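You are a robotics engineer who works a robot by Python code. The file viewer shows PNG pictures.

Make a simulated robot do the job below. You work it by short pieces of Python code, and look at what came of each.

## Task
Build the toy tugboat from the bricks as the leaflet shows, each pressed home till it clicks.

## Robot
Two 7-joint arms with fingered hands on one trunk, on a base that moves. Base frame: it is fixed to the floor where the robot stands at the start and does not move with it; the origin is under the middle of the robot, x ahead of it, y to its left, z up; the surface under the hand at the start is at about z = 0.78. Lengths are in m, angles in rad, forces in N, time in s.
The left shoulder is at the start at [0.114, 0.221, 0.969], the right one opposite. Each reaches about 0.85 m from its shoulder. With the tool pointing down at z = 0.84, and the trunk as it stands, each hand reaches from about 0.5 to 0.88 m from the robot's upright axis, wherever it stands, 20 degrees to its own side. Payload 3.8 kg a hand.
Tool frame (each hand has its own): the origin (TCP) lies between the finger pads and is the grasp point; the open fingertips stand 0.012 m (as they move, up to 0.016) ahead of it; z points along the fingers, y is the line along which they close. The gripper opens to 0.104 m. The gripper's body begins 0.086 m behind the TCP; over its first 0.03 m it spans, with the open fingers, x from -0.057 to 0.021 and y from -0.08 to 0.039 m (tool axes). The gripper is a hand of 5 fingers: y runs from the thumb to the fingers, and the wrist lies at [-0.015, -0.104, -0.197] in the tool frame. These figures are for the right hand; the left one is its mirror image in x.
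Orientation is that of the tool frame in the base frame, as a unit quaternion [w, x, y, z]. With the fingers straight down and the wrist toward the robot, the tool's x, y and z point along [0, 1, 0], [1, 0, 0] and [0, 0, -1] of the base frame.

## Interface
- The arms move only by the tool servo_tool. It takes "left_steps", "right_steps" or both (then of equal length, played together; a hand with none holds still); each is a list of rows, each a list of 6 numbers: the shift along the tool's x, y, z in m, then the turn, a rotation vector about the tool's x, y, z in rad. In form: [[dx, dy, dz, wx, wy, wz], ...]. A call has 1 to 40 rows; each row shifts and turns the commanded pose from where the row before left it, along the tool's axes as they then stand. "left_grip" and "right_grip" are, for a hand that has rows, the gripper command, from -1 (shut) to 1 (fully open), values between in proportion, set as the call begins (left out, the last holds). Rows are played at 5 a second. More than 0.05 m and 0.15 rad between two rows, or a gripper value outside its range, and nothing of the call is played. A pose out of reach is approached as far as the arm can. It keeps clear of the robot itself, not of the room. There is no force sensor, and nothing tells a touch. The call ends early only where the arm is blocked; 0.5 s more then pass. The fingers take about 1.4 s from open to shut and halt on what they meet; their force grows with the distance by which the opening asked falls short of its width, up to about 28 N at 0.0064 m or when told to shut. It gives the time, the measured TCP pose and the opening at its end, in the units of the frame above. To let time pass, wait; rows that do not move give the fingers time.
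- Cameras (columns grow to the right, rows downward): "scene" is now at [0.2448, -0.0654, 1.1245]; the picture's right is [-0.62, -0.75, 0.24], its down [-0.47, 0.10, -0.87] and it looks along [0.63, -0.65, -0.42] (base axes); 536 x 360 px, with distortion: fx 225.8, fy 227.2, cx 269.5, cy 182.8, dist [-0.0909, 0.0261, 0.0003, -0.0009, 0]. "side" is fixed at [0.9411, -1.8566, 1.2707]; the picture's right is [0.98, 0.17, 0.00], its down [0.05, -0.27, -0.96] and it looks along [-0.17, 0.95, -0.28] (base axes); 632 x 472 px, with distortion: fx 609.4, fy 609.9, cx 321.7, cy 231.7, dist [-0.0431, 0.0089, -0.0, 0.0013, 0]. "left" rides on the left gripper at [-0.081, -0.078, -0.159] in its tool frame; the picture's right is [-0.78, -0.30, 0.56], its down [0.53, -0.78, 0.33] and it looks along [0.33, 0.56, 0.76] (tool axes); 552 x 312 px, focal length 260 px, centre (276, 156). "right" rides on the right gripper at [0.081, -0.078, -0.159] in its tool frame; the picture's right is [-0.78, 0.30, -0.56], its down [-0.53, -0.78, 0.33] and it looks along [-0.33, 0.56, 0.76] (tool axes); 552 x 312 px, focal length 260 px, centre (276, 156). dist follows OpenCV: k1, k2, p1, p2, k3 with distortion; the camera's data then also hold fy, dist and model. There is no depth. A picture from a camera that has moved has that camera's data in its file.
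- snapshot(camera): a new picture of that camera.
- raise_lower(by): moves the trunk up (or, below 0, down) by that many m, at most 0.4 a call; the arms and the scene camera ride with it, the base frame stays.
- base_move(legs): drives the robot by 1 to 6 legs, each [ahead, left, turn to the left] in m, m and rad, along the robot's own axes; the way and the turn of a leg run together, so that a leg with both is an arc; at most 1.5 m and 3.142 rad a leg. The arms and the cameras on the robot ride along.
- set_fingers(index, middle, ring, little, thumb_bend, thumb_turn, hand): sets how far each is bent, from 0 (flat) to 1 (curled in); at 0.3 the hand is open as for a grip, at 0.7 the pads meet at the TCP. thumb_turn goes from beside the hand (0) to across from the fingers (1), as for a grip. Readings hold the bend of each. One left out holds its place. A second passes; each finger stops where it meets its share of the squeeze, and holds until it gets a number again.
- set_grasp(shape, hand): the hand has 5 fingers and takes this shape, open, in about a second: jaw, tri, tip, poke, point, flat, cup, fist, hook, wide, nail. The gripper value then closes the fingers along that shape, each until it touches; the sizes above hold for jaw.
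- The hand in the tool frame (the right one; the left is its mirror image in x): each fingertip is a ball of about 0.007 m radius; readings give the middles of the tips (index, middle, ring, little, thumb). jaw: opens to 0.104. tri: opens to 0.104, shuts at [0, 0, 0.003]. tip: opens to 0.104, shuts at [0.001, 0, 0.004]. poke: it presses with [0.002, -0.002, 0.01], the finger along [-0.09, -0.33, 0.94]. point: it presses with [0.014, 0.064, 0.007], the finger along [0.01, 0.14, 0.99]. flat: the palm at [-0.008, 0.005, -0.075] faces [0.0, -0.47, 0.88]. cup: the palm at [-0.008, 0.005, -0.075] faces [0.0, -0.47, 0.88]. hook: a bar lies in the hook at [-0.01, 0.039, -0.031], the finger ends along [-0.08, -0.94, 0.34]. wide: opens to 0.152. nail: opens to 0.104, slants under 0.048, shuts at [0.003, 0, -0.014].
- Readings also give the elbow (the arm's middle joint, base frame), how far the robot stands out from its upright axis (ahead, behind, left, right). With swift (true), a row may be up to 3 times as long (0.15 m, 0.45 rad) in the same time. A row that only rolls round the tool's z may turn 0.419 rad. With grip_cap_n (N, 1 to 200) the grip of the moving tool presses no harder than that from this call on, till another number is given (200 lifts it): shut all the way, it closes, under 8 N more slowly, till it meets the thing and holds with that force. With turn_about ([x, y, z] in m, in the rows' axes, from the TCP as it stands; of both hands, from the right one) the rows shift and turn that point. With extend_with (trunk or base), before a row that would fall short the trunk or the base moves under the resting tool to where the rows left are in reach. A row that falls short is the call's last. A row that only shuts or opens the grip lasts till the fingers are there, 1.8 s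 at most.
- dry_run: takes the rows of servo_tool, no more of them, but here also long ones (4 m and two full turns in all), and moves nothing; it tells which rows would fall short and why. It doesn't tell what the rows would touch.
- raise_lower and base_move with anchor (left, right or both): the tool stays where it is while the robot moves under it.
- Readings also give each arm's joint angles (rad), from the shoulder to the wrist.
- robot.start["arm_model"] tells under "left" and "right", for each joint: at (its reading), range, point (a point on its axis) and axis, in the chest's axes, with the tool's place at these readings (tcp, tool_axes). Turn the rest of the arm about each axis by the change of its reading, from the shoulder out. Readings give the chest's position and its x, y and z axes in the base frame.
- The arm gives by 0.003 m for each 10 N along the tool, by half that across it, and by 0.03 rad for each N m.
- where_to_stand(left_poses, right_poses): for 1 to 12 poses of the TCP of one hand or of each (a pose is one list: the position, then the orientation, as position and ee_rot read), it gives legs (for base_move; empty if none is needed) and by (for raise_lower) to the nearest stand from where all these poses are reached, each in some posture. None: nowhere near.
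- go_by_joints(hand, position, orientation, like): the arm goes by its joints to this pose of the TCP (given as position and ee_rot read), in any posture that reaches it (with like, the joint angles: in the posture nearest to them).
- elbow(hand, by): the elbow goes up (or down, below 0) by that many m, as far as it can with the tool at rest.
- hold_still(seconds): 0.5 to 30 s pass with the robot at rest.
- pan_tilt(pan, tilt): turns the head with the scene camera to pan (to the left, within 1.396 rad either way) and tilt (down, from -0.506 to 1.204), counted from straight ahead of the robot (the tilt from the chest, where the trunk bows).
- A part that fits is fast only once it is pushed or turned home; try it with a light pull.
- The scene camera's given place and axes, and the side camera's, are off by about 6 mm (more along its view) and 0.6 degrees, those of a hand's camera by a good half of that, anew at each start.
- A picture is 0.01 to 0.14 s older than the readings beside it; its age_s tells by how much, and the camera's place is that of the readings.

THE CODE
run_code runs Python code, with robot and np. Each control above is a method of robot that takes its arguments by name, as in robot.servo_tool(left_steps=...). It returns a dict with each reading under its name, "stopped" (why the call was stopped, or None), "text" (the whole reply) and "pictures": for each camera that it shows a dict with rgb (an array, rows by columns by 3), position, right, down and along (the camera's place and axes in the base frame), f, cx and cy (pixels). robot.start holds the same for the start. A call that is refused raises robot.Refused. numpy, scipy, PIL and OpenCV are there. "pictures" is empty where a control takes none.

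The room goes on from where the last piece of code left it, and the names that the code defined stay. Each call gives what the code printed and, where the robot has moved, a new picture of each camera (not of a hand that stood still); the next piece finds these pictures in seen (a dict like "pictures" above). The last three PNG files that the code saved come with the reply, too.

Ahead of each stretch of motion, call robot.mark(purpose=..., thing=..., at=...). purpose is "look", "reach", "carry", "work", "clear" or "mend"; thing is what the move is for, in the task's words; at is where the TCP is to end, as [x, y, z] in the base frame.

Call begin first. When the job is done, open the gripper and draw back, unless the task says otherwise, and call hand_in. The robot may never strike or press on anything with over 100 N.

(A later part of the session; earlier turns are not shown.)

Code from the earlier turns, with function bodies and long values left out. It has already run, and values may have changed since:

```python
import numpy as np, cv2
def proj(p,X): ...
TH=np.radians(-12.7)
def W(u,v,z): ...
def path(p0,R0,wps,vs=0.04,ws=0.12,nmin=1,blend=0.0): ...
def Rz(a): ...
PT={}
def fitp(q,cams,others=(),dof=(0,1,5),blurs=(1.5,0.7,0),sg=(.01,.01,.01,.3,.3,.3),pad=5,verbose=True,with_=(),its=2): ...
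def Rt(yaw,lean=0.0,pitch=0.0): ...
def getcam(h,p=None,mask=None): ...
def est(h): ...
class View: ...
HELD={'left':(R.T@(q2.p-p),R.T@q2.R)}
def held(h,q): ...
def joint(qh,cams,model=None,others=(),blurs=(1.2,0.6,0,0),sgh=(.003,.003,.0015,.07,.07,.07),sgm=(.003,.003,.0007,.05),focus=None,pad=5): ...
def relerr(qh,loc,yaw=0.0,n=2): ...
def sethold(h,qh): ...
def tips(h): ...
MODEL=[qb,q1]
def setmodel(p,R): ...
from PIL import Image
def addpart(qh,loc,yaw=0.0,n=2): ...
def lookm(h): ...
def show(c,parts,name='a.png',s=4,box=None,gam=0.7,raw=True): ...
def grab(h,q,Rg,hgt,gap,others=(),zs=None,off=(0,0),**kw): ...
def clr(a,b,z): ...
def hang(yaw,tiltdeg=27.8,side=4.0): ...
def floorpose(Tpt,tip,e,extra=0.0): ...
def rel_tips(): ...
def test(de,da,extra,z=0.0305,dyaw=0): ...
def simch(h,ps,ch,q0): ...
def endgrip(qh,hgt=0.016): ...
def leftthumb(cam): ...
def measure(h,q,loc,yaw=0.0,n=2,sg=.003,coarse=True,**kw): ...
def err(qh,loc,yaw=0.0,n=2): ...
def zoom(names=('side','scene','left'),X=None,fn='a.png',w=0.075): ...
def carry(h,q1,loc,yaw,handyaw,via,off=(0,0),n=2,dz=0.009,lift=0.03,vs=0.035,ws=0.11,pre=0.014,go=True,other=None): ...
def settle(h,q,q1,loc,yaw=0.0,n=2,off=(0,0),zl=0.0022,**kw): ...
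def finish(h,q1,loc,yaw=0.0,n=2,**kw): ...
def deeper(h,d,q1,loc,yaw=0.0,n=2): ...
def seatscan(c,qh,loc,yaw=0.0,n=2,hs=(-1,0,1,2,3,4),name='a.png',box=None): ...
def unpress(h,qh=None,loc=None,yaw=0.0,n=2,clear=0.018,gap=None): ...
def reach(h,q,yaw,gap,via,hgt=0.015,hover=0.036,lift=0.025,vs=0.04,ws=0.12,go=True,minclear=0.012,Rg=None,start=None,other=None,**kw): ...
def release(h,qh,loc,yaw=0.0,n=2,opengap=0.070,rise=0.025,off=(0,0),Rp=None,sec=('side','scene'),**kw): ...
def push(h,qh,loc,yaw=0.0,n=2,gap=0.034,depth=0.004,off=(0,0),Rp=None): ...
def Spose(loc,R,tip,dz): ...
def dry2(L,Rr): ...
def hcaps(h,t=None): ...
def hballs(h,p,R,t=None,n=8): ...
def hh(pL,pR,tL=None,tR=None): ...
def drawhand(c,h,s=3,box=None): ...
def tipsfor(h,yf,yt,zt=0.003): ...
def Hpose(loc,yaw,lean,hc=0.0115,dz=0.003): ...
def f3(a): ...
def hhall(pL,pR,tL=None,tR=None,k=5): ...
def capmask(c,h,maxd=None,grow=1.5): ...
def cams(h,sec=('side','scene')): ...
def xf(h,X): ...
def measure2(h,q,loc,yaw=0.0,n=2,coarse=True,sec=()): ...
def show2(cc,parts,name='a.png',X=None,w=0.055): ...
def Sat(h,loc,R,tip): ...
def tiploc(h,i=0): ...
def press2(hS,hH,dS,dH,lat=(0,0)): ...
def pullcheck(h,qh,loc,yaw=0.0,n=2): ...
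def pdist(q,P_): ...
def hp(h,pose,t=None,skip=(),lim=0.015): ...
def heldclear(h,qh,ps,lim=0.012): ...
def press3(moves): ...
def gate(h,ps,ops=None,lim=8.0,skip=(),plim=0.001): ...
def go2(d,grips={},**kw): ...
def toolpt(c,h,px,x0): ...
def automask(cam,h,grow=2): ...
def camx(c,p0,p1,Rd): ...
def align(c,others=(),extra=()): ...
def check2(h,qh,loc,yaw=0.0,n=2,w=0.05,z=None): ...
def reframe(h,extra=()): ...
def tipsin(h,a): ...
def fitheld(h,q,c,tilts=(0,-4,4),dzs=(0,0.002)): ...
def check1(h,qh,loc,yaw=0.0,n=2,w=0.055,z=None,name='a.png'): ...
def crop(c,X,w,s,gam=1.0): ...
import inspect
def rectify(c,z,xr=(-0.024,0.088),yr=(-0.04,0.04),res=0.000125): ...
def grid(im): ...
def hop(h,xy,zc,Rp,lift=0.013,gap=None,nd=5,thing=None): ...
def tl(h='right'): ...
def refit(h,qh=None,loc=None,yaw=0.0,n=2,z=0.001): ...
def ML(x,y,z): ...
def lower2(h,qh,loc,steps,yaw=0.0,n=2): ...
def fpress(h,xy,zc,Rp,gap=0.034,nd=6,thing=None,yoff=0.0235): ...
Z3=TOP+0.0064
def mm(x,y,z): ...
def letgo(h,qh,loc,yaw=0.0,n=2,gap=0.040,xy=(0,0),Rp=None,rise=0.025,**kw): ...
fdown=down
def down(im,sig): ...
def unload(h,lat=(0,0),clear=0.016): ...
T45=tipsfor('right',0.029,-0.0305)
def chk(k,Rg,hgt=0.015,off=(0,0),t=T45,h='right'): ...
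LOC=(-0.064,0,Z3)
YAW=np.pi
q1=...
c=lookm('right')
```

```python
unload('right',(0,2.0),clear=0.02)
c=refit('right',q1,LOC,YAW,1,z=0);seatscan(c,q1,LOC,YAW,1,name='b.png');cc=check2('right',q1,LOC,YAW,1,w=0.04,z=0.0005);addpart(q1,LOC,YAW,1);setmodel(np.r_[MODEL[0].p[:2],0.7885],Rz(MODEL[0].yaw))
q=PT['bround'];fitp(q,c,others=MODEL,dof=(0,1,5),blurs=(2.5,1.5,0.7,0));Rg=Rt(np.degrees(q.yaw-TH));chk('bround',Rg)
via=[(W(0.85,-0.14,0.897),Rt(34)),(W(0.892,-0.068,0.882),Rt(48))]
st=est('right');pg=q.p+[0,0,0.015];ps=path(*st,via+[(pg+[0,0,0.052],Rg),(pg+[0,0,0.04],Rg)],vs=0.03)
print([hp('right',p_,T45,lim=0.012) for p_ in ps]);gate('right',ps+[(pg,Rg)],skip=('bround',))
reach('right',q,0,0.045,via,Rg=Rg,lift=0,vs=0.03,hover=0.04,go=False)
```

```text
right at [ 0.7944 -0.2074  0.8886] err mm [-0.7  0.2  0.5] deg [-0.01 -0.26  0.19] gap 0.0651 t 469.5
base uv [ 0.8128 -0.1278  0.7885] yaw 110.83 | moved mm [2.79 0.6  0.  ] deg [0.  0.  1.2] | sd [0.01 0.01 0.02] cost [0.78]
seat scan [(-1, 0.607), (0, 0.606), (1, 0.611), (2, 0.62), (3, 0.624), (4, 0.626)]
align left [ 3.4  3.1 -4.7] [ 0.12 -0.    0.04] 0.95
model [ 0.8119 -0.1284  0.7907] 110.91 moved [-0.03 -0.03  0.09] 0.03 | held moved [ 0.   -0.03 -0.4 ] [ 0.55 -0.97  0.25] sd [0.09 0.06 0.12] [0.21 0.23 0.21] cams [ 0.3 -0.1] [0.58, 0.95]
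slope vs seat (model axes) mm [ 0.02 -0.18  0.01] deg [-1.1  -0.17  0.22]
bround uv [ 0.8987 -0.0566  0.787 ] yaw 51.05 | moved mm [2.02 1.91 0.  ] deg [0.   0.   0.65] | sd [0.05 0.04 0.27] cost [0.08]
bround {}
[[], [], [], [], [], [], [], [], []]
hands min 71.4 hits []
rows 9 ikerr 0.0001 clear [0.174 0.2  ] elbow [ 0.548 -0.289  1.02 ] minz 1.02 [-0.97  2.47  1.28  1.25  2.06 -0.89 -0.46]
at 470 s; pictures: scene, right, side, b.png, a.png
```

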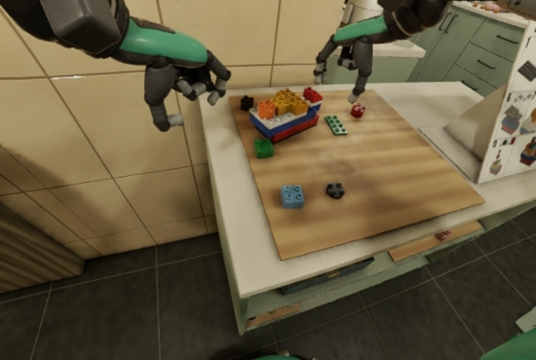

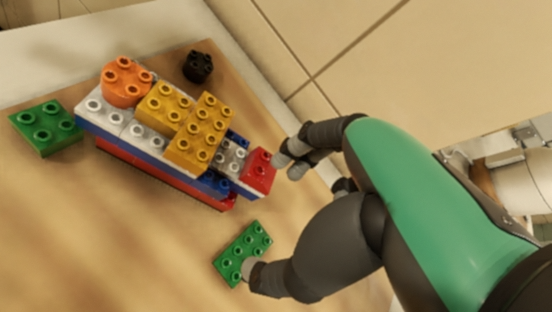

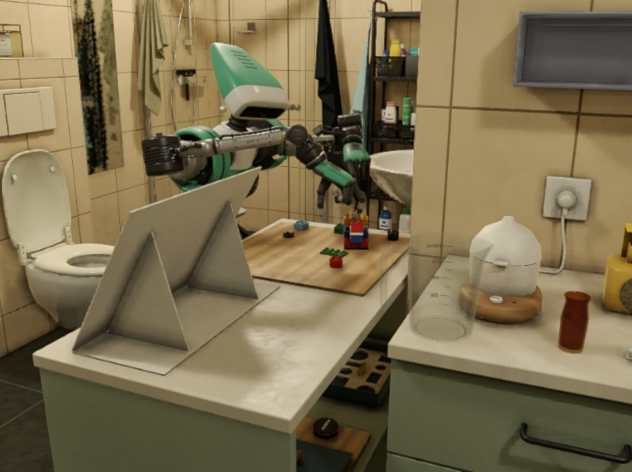

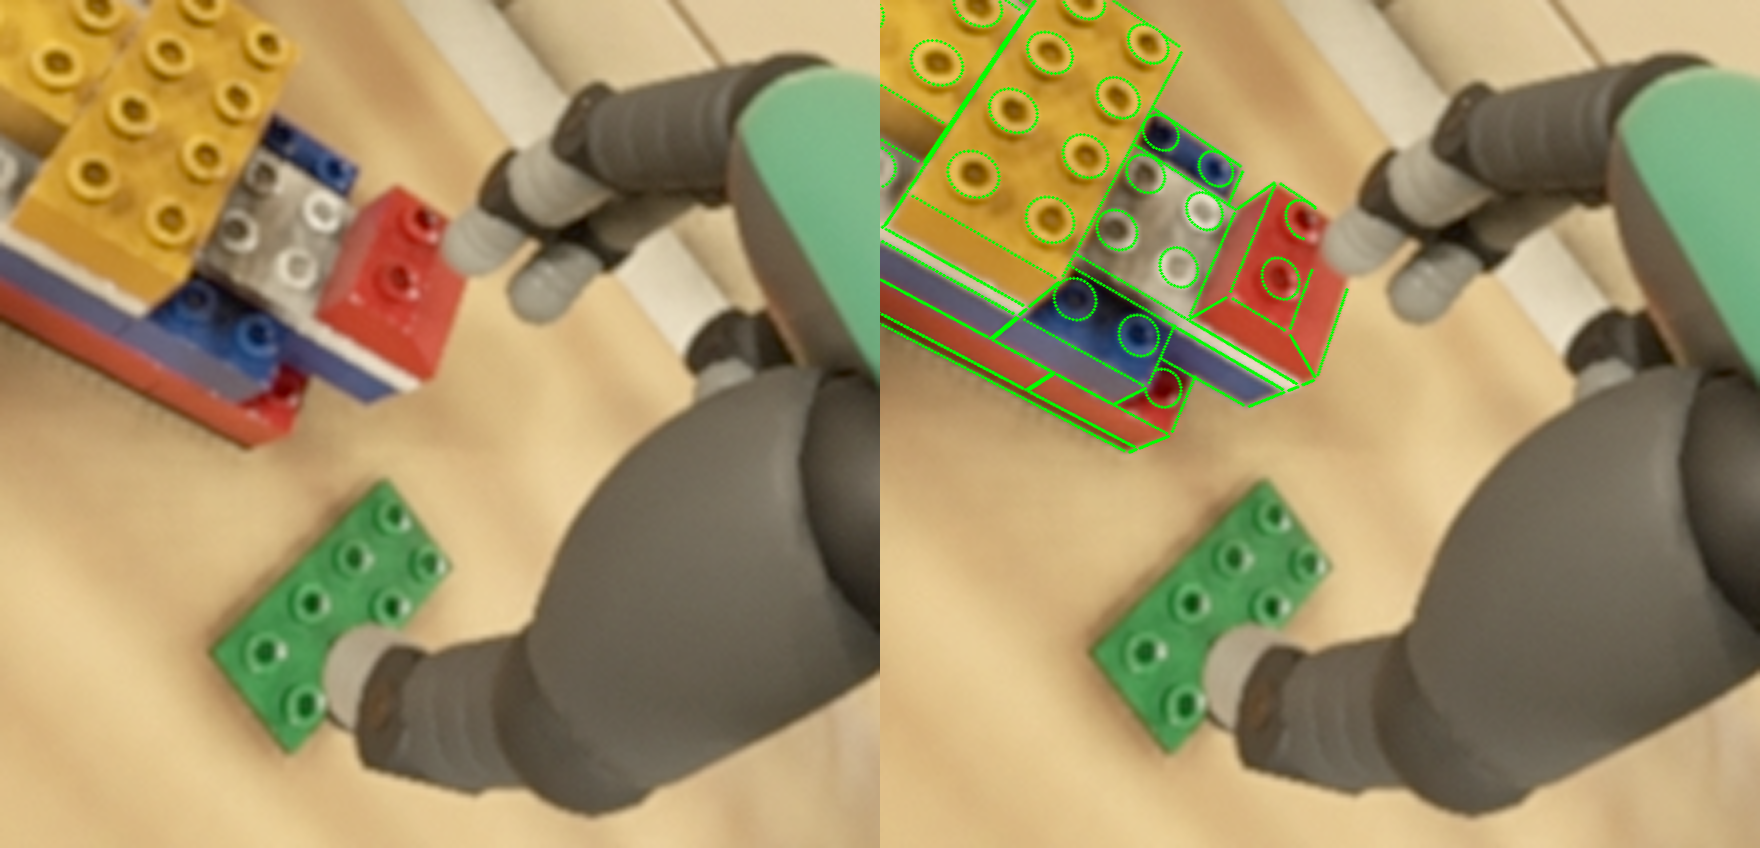

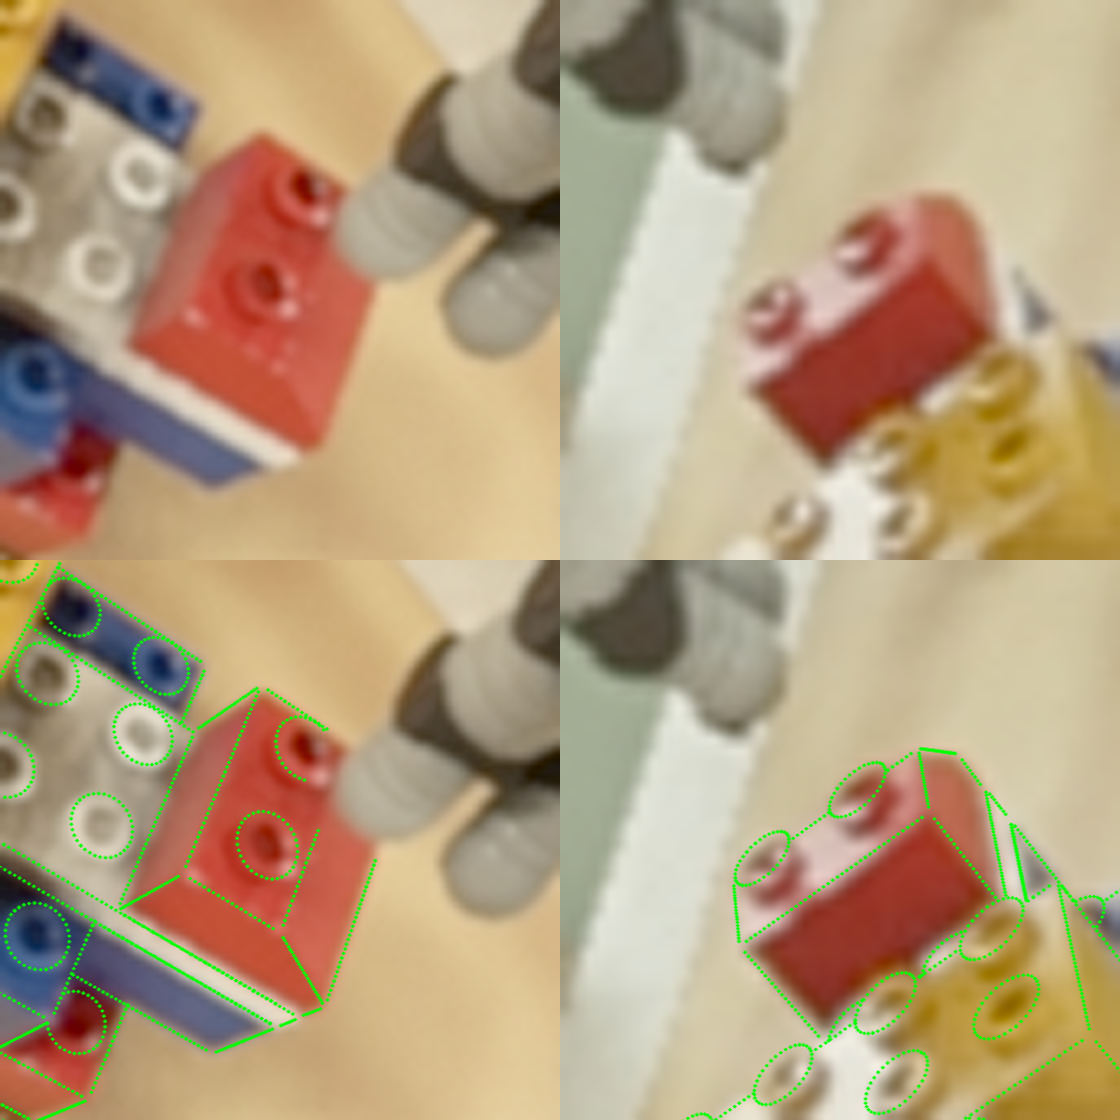

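```python
c=reach('right',q,0,0.046,via,Rg=Rg,lift=0,vs=0.03,hover=0.04)
import os;print([f for f in os.listdir('.') if f.endswith('.png')])
```

```text
rows 9 ikerr 0.0001 clear [0.174 0.2  ] elbow [ 0.548 -0.289  1.02 ] minz 1.02 [-0.97  2.47  1.28  1.25  2.06 -0.89 -0.46]
right [ 0.9017 -0.0546  0.8409] t 471.8 elbow [ 0.5501 -0.282   1.035 ] tri [0.52, 0.52, 0.95, 0.96, 0.53, 1.0]
bround uv [ 0.8975 -0.0591  0.787 ] yaw 52.16 | moved mm [-1.22 -2.47  0.  ] deg [0.   0.   1.11] | sd [0.04 0.04 0.31] cost [0.05]
['a.png', 'c.png', 'b.png']
at 472 s; pictures: scene, right, side, a.png
```

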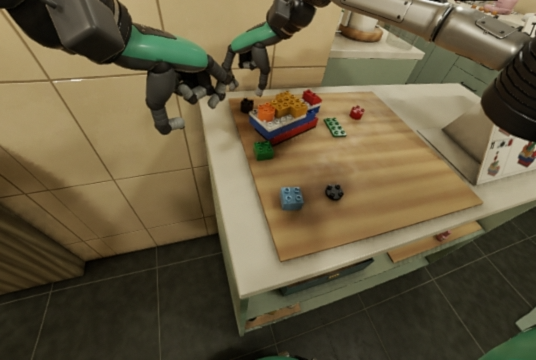

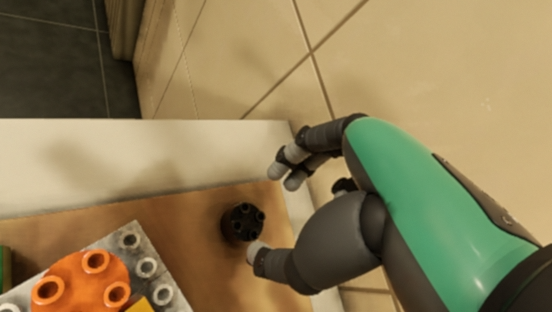

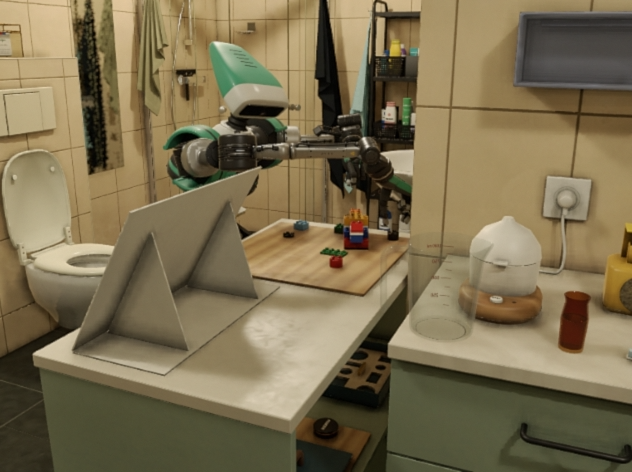

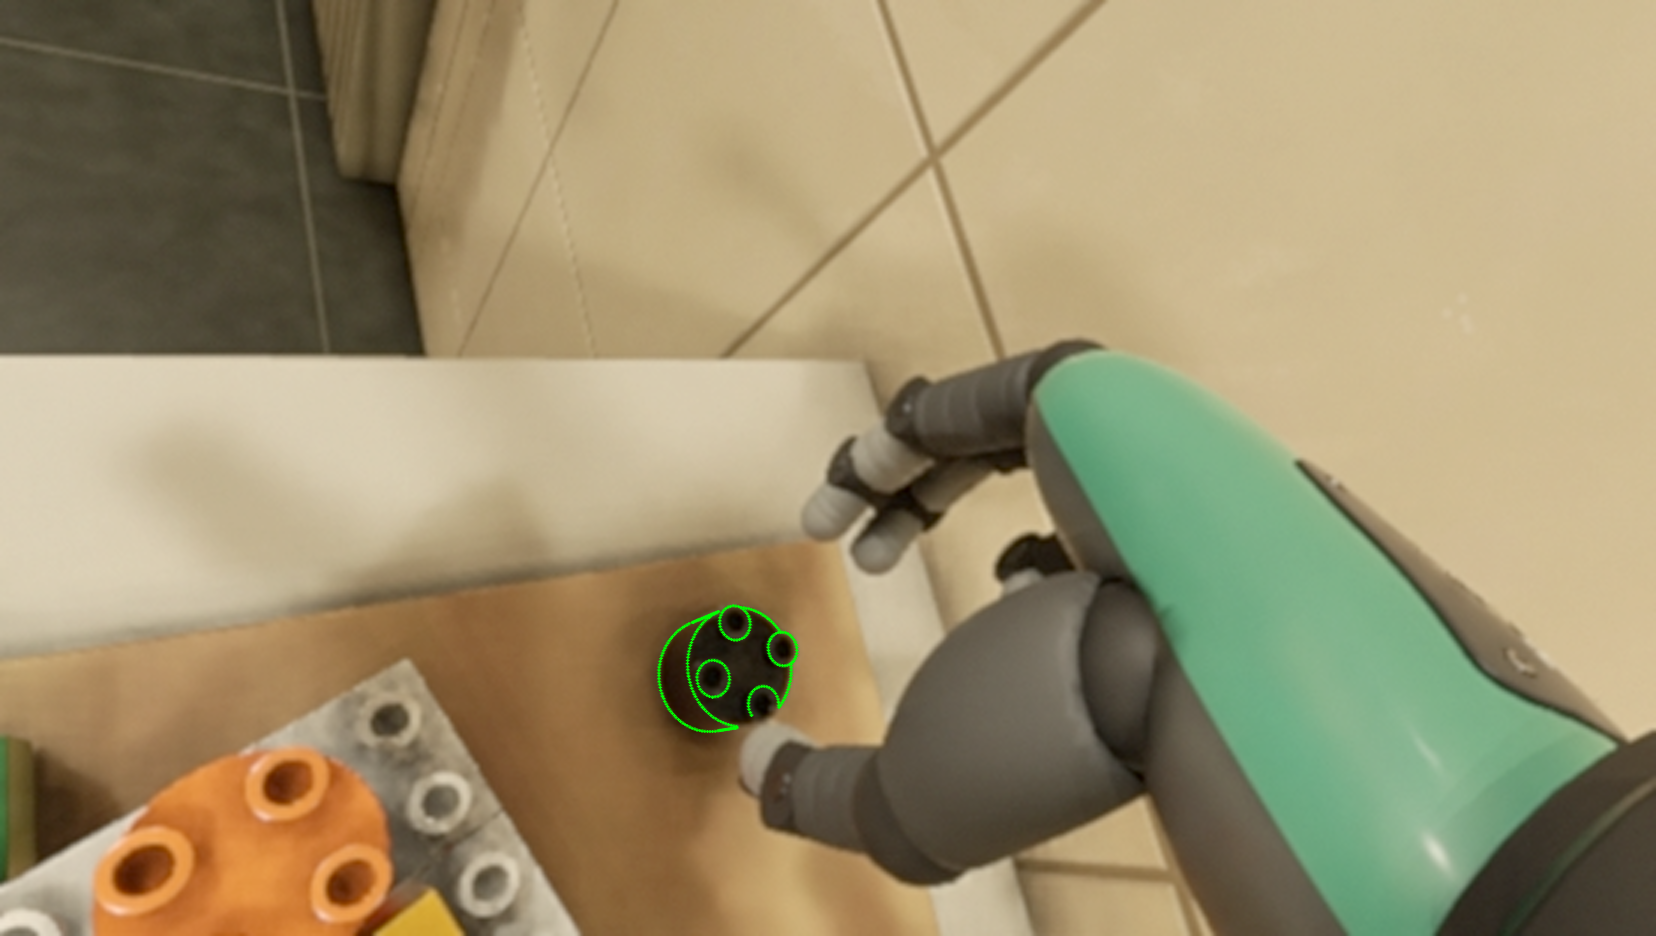

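```python
Rg=Rt(51.2)
q1,c=grab('right',q,Rg,0.0158,0.0215);show(c,[q1],'b.png')
Z4=Z3+0.0192;LOC=(0.032,0,Z4);YAW=0.0;my=np.degrees(MODEL[0].yaw-TH)
via=[(W(0.89,-0.062,0.88),Rt(47)),(W(0.84,-0.083,0.908),Rt(30))]
ps=carry('right',q1,LOC,YAW,my-90,via,n=4,dz=0.010,go=False);gate('right',ps,skip=('bround',),plim=0.003);print(heldclear('right',q1,ps))
```

```text
right at [ 0.8992 -0.0567  0.8015] err mm [ 1.7  2.4 -1.3] deg [ 0.15 -0.39  0.21] gap 0.0451 t 473.1
bround uv [ 0.8974 -0.0587  0.787 ] yaw 51.38 | moved mm [-0.05  0.43  0.  ] deg [ 0.    0.   -0.78] | sd [0.04 0.03 0.21] cost [0.07]
in tool [-0.4  0.8 15.1] elbow [ 0.5452 -0.2921  1.0188]
right at [ 0.8991 -0.0585  0.8043] gap 0.0284 t 473.9
[[7.6, 22.3, 4.1], [-9.1, 20.7, 2.8], [-0.2, -16.8, 1.8]]
bround uv [ 0.9002 -0.0562  0.787 ] yaw 53.55 | moved mm [2.79 2.45 0.  ] deg [ 2.35 -3.79  2.11] | sd [0.24 0.2  0.69 0.98 0.74] cost [0.07]
held [ 0.4  3.8 14.7]
rows 12 ikerr 0.0001 clear [0.175 0.3  ] elbow [ 0.463 -0.354  1.08 ] minz 1.024 [-0.55  2.18  1.09  1.83  1.69 -1.04  0.51]
hands min 78.6 hits []
[(53, 'blueA'), (52, 'white4'), (50, 'white4'), (46, 'yel4'), (35, 'yel4'), (29, 'yel4'), (27, 'yel2'), (23, 'yel2'), (20, 'orange'), (13, 'orange'), (8, 'orange'), (6, 'orange')]
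at 474 s; pictures: scene, right, side, b.png
```

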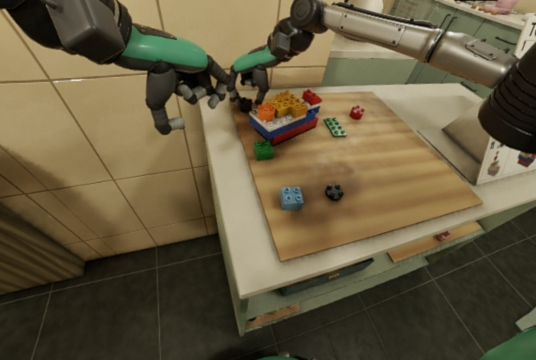

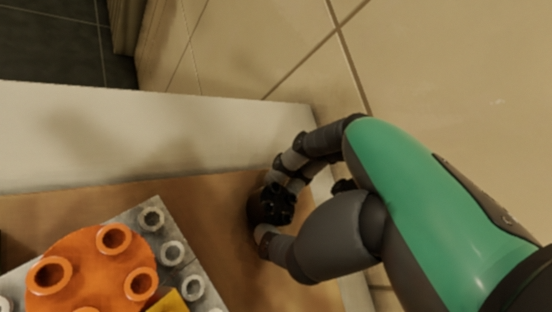

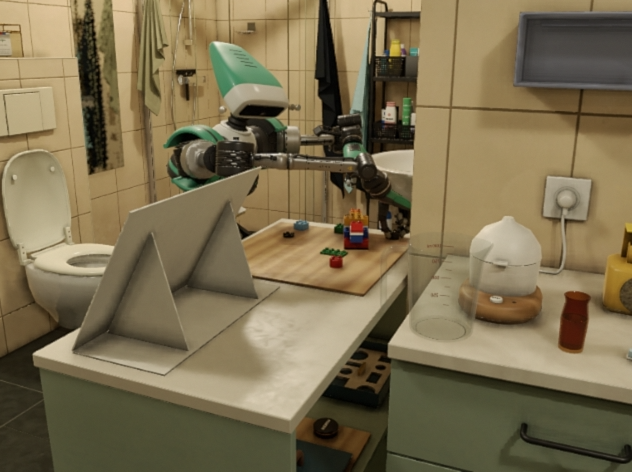

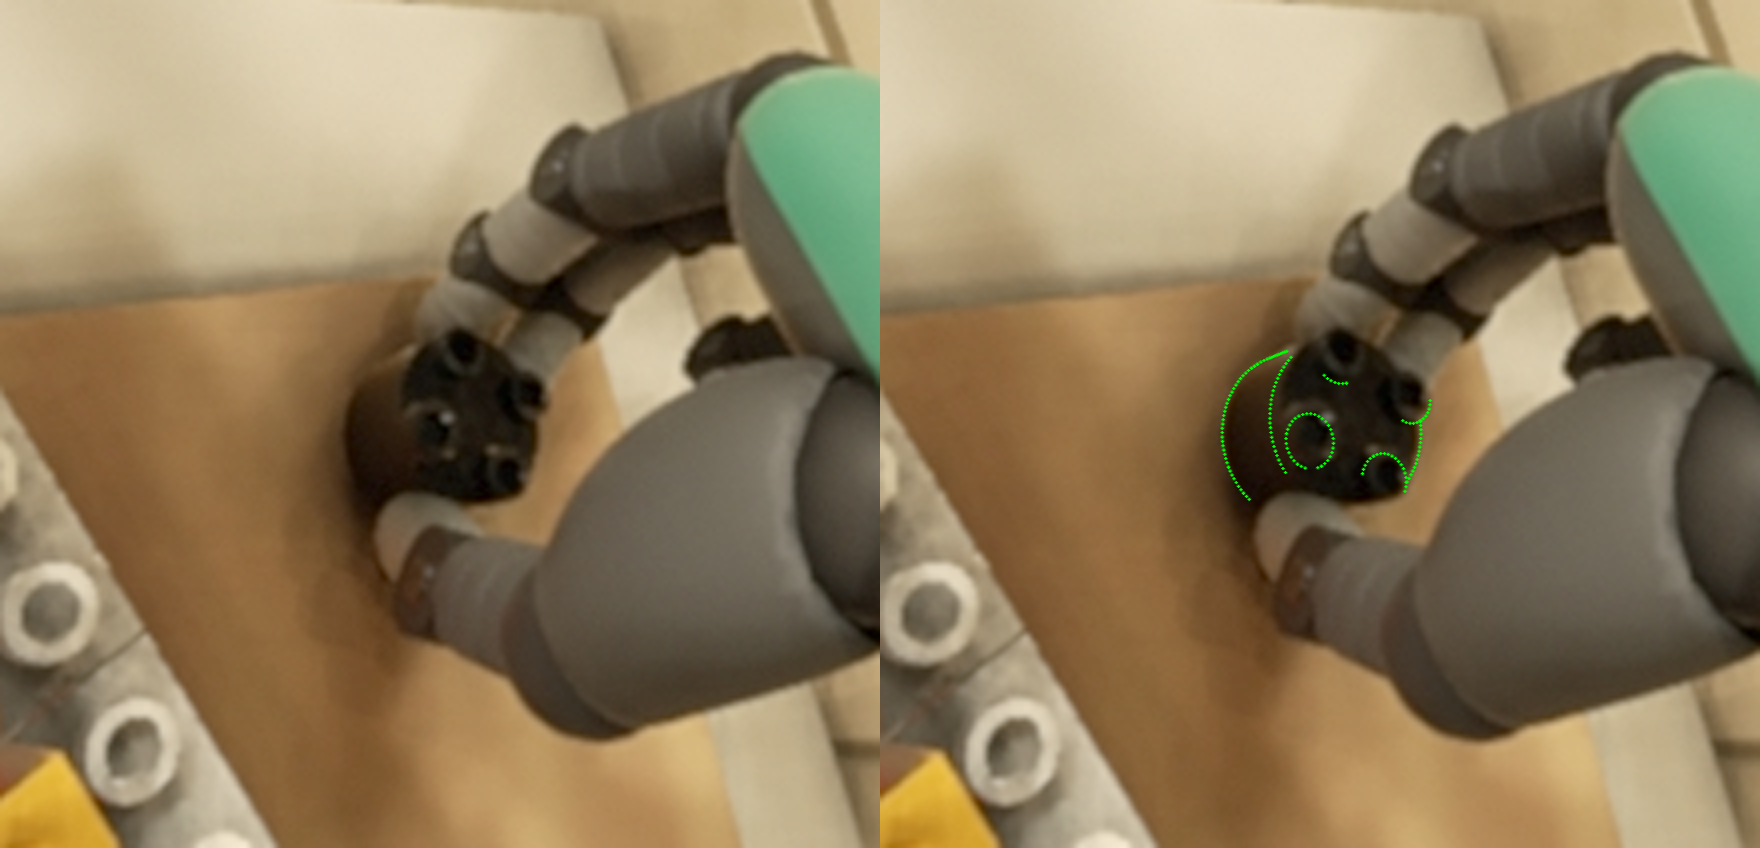

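```python
c=lookm('right');q1=q.copy();fitp(q1,c,dof=(0,1,5),blurs=(2,1,0));sethold('right',q1);print(np.round(HELD['right'][0]*1e3,1),tips('right'))
carry('right',q1,LOC,YAW,my-90,via,n=4,dz=0.010)
q1,cc=measure2('right',q,LOC,YAW,4);q1,cc=measure2('right',q,LOC,YAW,4,coarse=False);show2(cc,MODEL+[q1],w=0.04)
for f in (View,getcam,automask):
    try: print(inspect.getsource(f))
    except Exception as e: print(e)
```

```text
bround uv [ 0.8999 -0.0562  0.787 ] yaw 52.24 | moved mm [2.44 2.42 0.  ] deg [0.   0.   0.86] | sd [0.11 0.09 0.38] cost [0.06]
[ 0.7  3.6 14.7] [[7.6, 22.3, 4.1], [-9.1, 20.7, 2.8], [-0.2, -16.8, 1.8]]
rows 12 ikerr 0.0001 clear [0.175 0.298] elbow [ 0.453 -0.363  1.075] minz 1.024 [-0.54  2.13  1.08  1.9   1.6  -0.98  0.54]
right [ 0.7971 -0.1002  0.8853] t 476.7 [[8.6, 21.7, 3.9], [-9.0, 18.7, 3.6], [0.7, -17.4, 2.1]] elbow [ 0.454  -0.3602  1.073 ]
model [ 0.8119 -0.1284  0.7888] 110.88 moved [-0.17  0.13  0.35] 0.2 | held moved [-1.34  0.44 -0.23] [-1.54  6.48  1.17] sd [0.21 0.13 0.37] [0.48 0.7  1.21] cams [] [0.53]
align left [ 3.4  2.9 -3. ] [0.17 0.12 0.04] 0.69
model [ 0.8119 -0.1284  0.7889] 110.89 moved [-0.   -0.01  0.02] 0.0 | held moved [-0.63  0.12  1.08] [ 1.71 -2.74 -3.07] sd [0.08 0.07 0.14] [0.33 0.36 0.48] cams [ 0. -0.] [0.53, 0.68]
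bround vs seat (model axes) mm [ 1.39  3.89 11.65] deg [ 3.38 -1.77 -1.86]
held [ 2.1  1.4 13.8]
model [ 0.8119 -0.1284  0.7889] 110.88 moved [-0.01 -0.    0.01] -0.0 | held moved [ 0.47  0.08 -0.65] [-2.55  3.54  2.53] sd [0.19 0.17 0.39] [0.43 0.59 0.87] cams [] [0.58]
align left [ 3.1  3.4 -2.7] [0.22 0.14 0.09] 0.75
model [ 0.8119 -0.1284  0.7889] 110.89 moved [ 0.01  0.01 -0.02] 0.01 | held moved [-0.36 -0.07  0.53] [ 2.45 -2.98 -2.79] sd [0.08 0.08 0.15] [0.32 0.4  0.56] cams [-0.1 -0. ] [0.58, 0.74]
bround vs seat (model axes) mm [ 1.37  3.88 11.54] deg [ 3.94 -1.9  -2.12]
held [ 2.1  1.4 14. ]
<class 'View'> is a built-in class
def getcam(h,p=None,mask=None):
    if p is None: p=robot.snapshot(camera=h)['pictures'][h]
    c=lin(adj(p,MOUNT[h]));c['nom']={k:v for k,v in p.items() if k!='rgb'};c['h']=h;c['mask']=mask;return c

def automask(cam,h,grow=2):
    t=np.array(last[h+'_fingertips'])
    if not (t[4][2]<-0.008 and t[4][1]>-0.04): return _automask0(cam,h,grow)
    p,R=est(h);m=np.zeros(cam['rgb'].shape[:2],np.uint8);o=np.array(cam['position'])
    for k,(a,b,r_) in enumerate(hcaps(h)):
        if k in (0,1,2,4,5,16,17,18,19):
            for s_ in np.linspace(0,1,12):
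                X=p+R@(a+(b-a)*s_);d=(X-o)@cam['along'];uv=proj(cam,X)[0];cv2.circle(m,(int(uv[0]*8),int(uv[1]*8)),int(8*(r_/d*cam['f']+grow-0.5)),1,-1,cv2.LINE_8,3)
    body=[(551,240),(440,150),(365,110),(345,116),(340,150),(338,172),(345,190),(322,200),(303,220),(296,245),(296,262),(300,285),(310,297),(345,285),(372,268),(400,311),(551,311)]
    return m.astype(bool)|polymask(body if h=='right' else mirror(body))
at 477 s; pictures: scene, right, side, a.png
```

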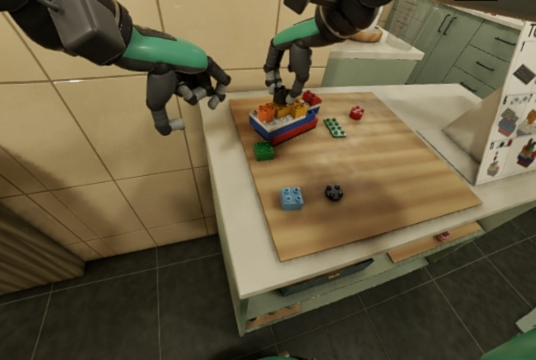

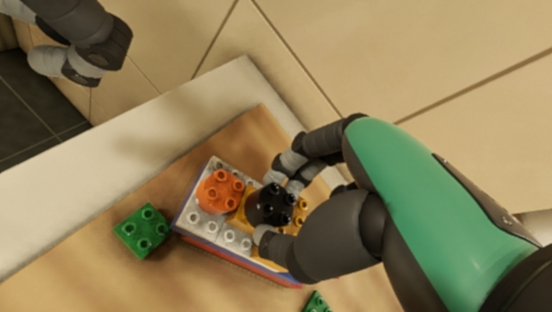

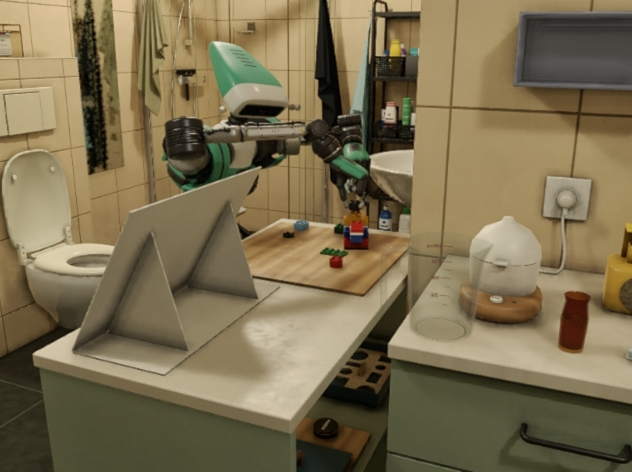

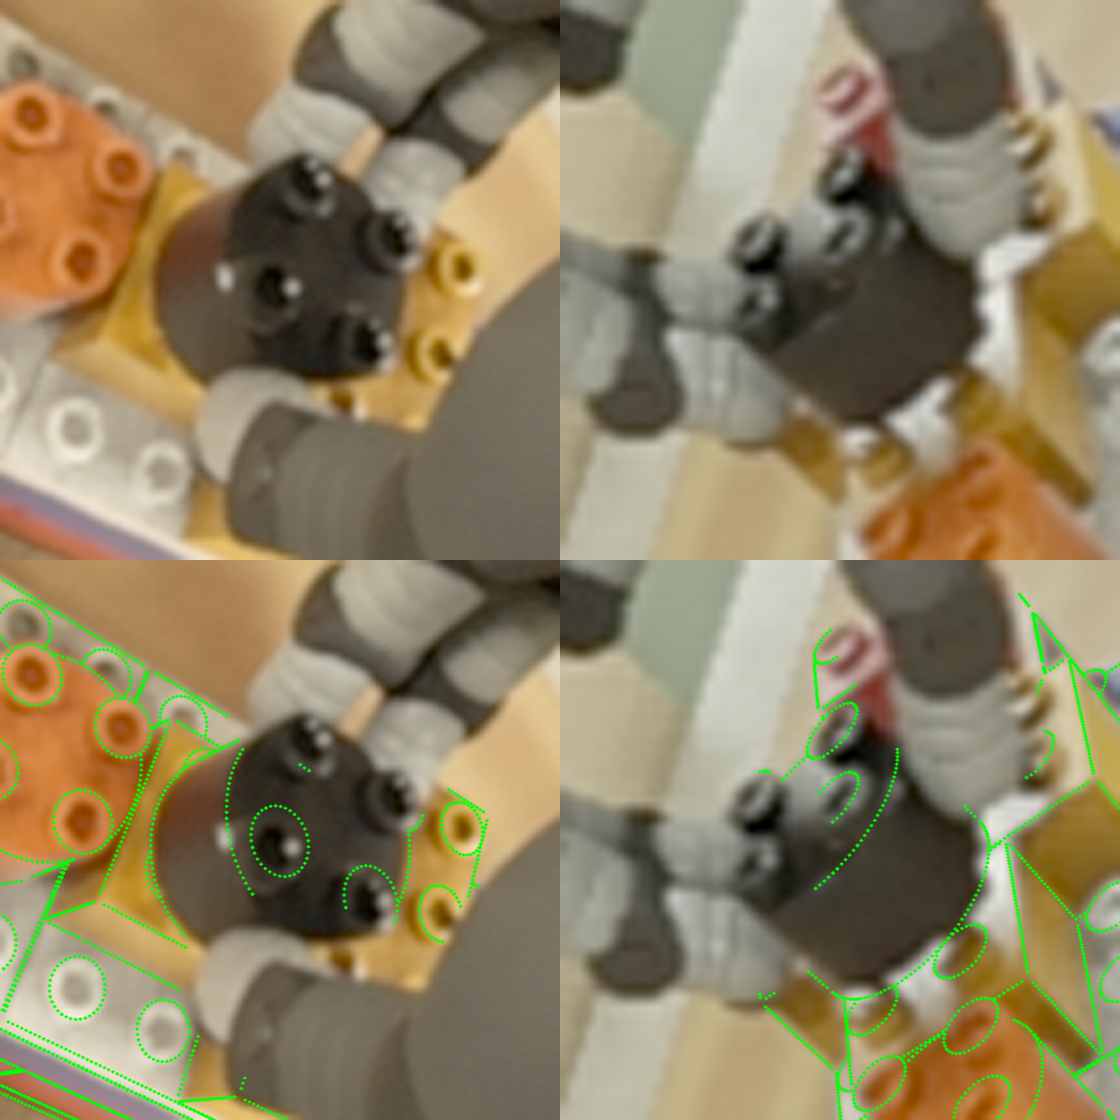

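```python
def unmask(c,qh,h,grow=2):
    """free the pixels of the held part's top where only the fingers behind it were masked"""
    a=np.linspace(0,2*np.pi,40);r_=0.016*(1 if qh.kind=='round' else 1.0)
    P=np.array([[r_*np.cos(t),r_*np.sin(t),z] for t in a for z in (qh.h*0.6,qh.h)]+[[sx*0.008+0.0047*np.cos(t),sy*0.008+0.0047*np.sin(t),qh.h+0.0044] for sx in(-1,1) for sy in(-1,1) for t in a])
    uv=proj(c,qh.p+P@qh.R.T);m=np.zeros(c['mask'].shape,np.uint8);cv2.fillConvexPoly(m,cv2.convexHull(np.round(uv).astype(np.int32)),1);m=cv2.dilate(m,np.ones((2*grow+1,)*2,np.uint8))
    p,R=est(h);o=np.array(c['position']);th=np.zeros_like(m)
    for k,(a_,b_,rr) in enumerate(hcaps(h)):
        if k in (16,17,18,19):
            for s_ in np.linspace(0,1,12):
                X=p+R@(a_+(b_-a_)*s_);d=(X-o)@c['along'];u=proj(c,X)[0];cv2.circle(th,(int(u[0]*8),int(u[1]*8)),int(8*(rr/d*c['f']+0.5)),1,-1,cv2.LINE_8,3)
    c=dict(c);c['mask']=c['mask']&~(m.astype(bool)&~th.astype(bool));return c
print(q1.kind)
def bz(c,qh,s=14,w=24,g=0.42):
    u=proj(c,qh.p+[0,0,0.012])[0];x0,y0=int(u[0])-w,int(u[1])-w;im=c['raw'][y0:y0+2*w,x0:x0+2*w]
    im=(255*(cv2.resize(im,None,fx=s,fy=s,interpolation=cv2.INTER_CUBIC)/255.)**g).astype(np.uint8);a=np.linspace(0,2*np.pi,30)
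    for sx in(-1,1):
        for sy in(-1,1):
            for rr in (0.0047,0.003):
                for v in proj(c,qh.p+np.array([[sx*0.008+rr*np.cos(t),sy*0.008+rr*np.sin(t),qh.h+0.0044] for t in a])@qh.R.T): cv2.circle(im,(int((v[0]-x0+0.5)*s),int((v[1]-y0+0.5)*s)),1,(0,255,0),-1)
    for z in (0,qh.h):
        for v in proj(c,qh.p+np.array([[0.0159*np.cos(t),0.0159*np.sin(t),z] for t in np.linspace(0,2*np.pi,70)])@qh.R.T): cv2.circle(im,(int((v[0]-x0+0.5)*s),int((v[1]-y0+0.5)*s)),1,(0,255,255),-1)
    return im
cc[0]=unmask(cc[0],q1,'right')
for k in range(2): joint(q1,cc,sgh=(.003,.003,.003,.07,.07,.07));relerr(q1,LOC,YAW,4)
Image.fromarray(np.hstack([bz(cc[0],q1,w=32,s=13),bz(cc[1],q1,w=32,s=13)])).save('a.png')
```

```text
round
model [ 0.8119 -0.1284  0.7888] 110.89 moved [ 0.01  0.01 -0.04] 0.0 | held moved [-0.31  0.09  0.2 ] [-0.76 -0.59  0.06] sd [0.07 0.06 0.12] [0.26 0.3  0.4 ] cams [-0.2  0. ] [0.59, 0.74]
bround vs seat (model axes) mm [ 1.41  4.09 11.78] deg [ 3.65 -0.99 -2.08]
model [ 0.8119 -0.1284  0.7888] 110.89 moved [ 0.   -0.01 -0.01] -0.0 | held moved [ 0.14 -0.08 -0.25] [0.01 0.34 0.79] sd [0.08 0.06 0.13] [0.23 0.32 0.33] cams [-0.2  0. ] [0.58, 0.74]
bround vs seat (model axes) mm [ 1.32  4.05 11.54] deg [ 3.97 -1.09 -1.29]
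at 477 s; pictures: a.png
```

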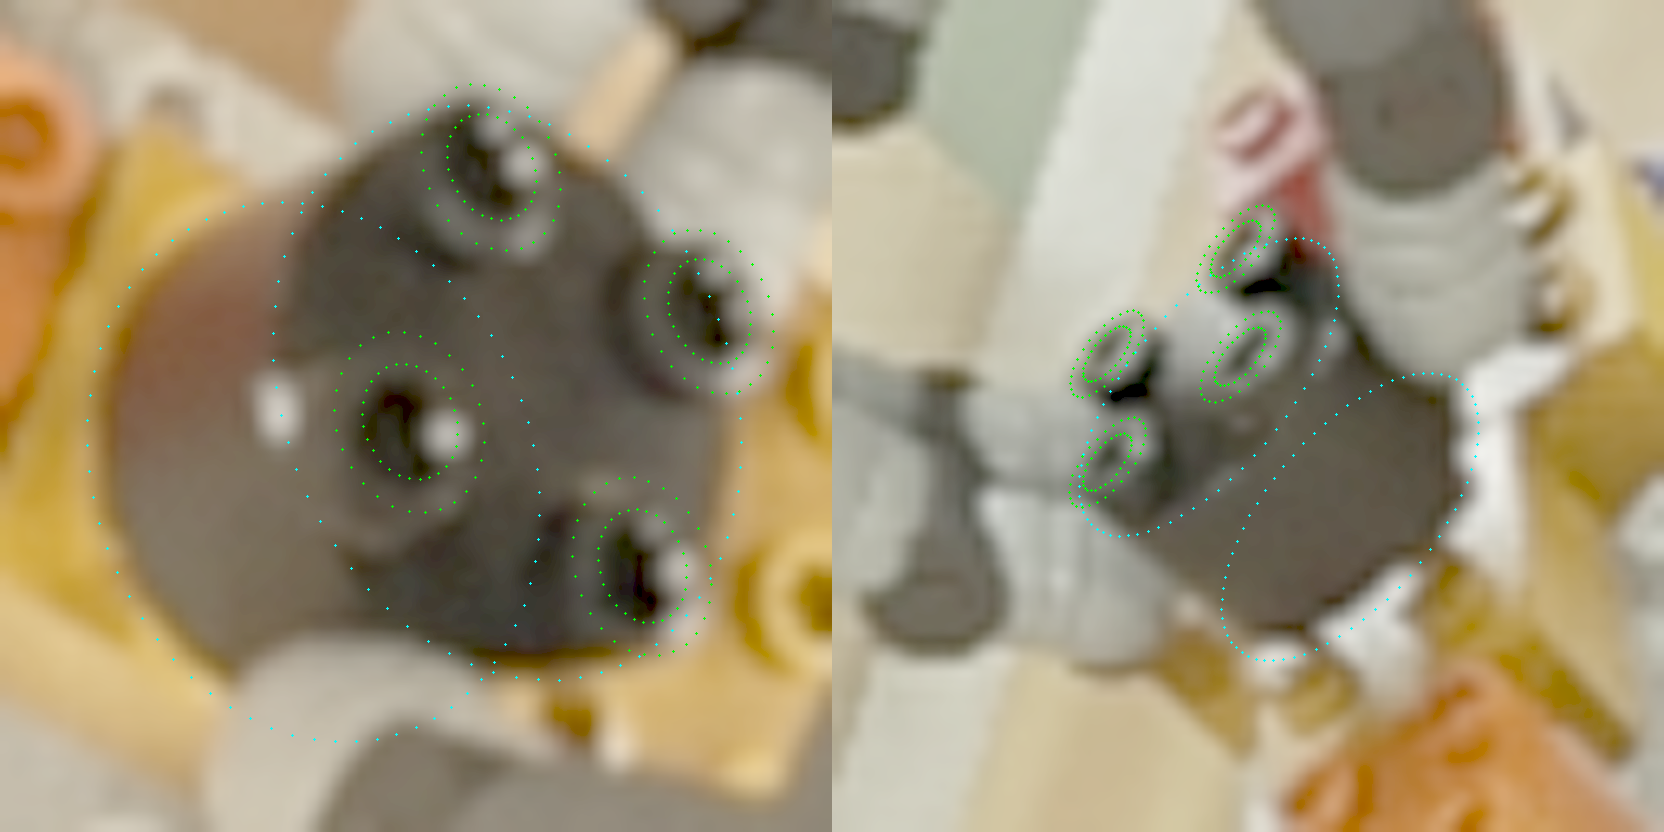

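```python
sethold('right',q1)
def meas3(h,q,loc,yaw,n,it=2,fresh=True):
    oh='left' if h=='right' else 'right';cc=cams(h,sec=(oh,));qq=held(h,q) if fresh else q
    fitp(MODEL[0],cc[0],[qq],with_=MODEL[1:],dof=(0,1,2,5),sg=(.004,.004,.001,.01,.01,.03),blurs=(3,2,1,0),verbose=False,its=3)
    cc[0]=unmask(cc[0],qq,h)
    for k in range(it):
        c1=align(cc[1],[qq]);joint(qq,[cc[0],c1],sgh=(.003,.003,.003,.05,.05,.05));relerr(qq,loc,yaw,n)
    cc[1]=c1
    if fresh: sethold(h,qq)
    Image.fromarray(np.hstack([bz(cc[0],qq,w=32,s=13),bz(cc[1],qq,w=32,s=13)])).save('a.png');return qq,cc
lower2('right',q1,LOC,[(0.6,1.6,10.3),(0.15,0.2,7.5),(0.15,0.15,5.2),(0.15,0.15,3.5),(0.15,0.15,2.8)],YAW,4)
q1,cc=meas3('right',q,LOC,YAW,4)
```

```text
right at [ 0.801  -0.0993  0.8773] err mm [2.1 1.6 1.4] deg [ 0.35 -0.33 -0.09] gap 0.0258 t 478.0
align left [ 3.2  2.2 -3. ] [ 0.1   0.09 -0.14] 0.68
model [ 0.8121 -0.1262  0.7887] 110.56 moved [ 0.07 -0.01 -0.19] 0.01 | held moved [ 0.53 -0.32 -0.71] [0.36 2.17 1.7 ] sd [0.09 0.07 0.12] [0.27 0.29 0.32] cams [-0.4  0.2] [0.48, 0.67]
bround vs seat (model axes) mm [-0.78 -0.05  2.88] deg [ 1.54 -1.27  1.99]
align left [ 3.   2.5 -2.6] [ 0.19  0.11 -0.12] 0.68
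model [ 0.8121 -0.1262  0.7887] 110.56 moved [ 0.01 -0.01 -0.02] 0.0 | held moved [ 0.02 -0.02 -0.06] [-0.13  0.33 -0.16] sd [0.09 0.07 0.12] [0.28 0.31 0.32] cams [-0.1  0.1] [0.48, 0.67]
bround vs seat (model axes) mm [-0.79 -0.    2.84] deg [ 1.89 -1.27  1.83]
at 478 s; pictures: scene, right, side, a.png
```

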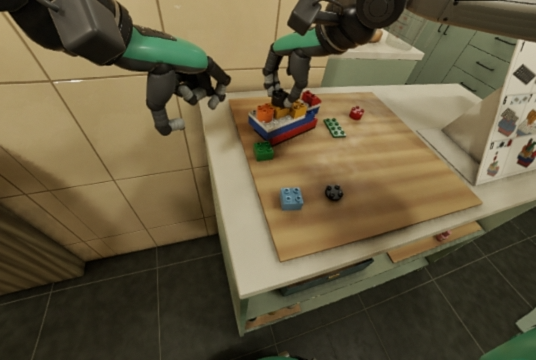

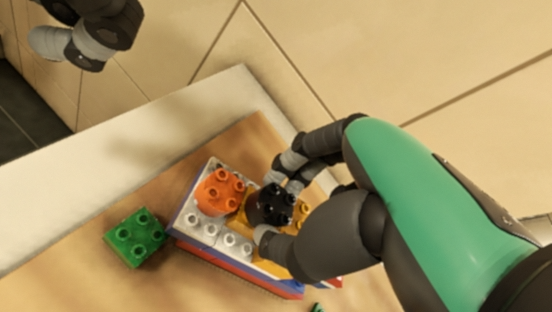

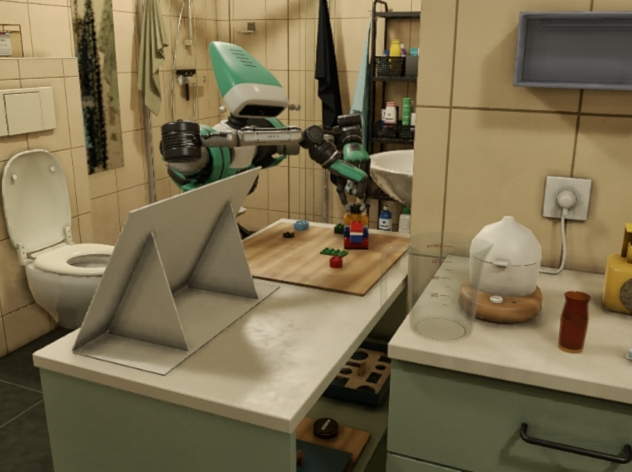

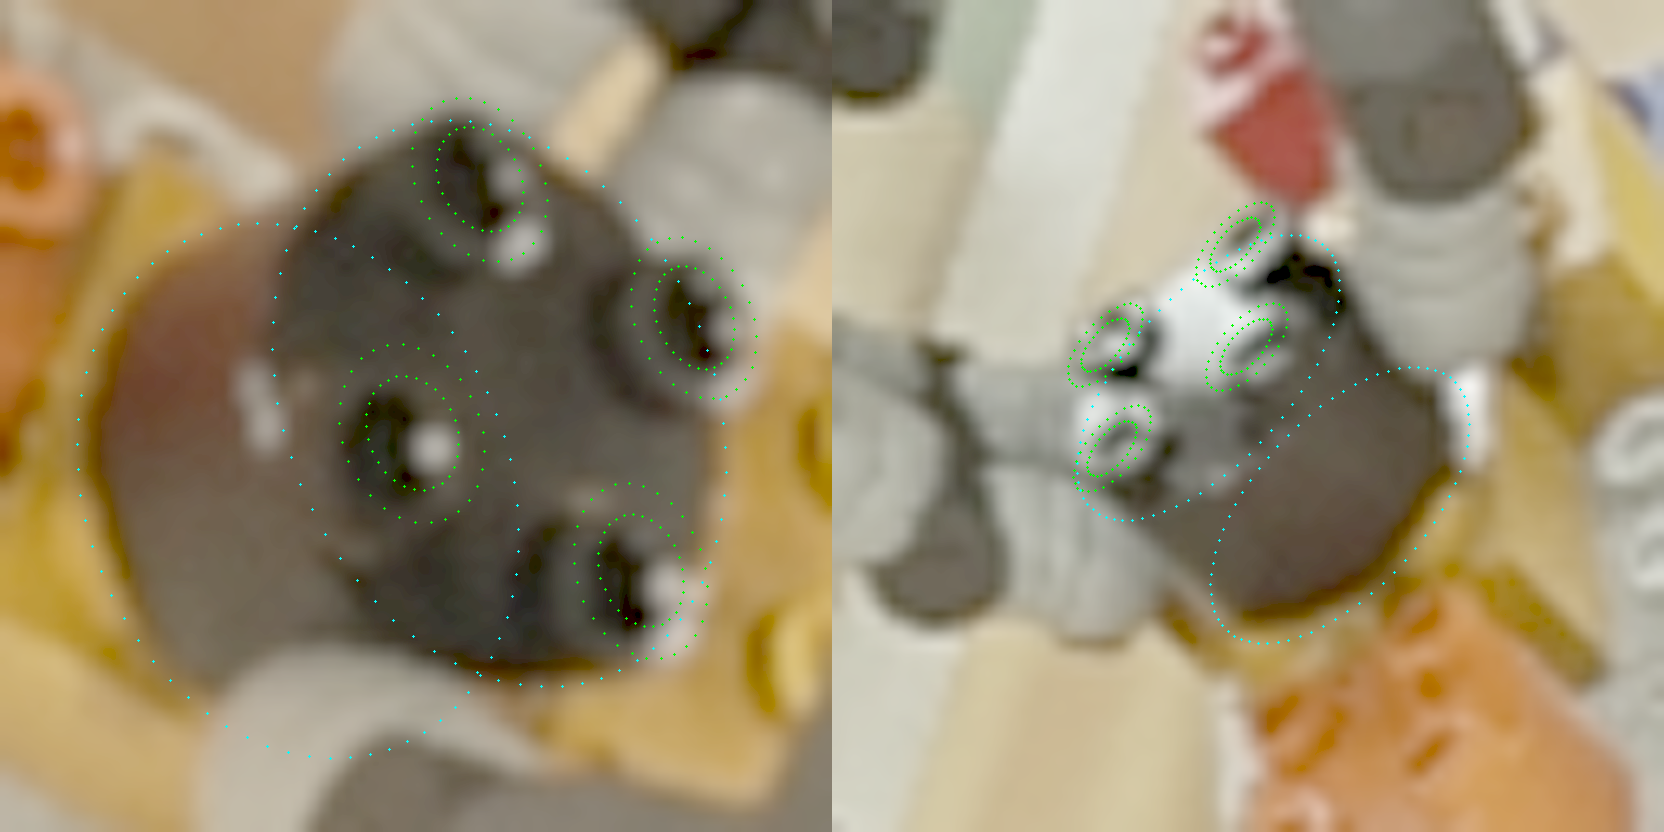

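```python
cc=letgo('right',q1,LOC,YAW,4,gap=0.041,Rp=Rt(20.6));cc=check2('right',q1,LOC,YAW,4,w=0.04,z=0.003)
```

```text
right at [ 0.7765 -0.1051  0.9023] err mm [ 0.9  0.6 -1. ] deg [ 0.35 -0.32 -0.03] gap 0.0409 t 480.6
model [ 0.8118 -0.1268  0.7878] 110.44 moved [-0.05  0.07  0.07] 0.06 | held moved [ 1.57 -0.97 -1.99] [ 0.57 -0.78 -0.81] sd [0.2  0.13 0.39] [0.39 0.44 0.68] cams [] [0.5]
bround vs seat (model axes) mm [-1.5  -1.34  0.94] deg [-0.93 -0.26 -0.86]
0 [ 40.6  -2.6 109.2]
1 [ 23.1  -2.  109.8]
4 [ 32.4  53.6 111.1]
align left [ 2.8  3.5 -1.2] [ 0.14 -0.01  0.1 ] 0.88
model [ 0.8119 -0.1268  0.7877] 110.42 moved [-0.08  0.08  0.07] 0.04 | held moved [ 0.27 -0.56  0.36] [ 0.86 -1.1  -0.72] sd [0.06 0.06 0.1 ] [0.21 0.21 0.3 ] cams [0. 0.] [0.55, 0.87]
bround vs seat (model axes) mm [-0.66 -0.35  3.3 ] deg [-1.33 -0.42 -0.76]
at 481 s; pictures: scene, right, side, a.png
```

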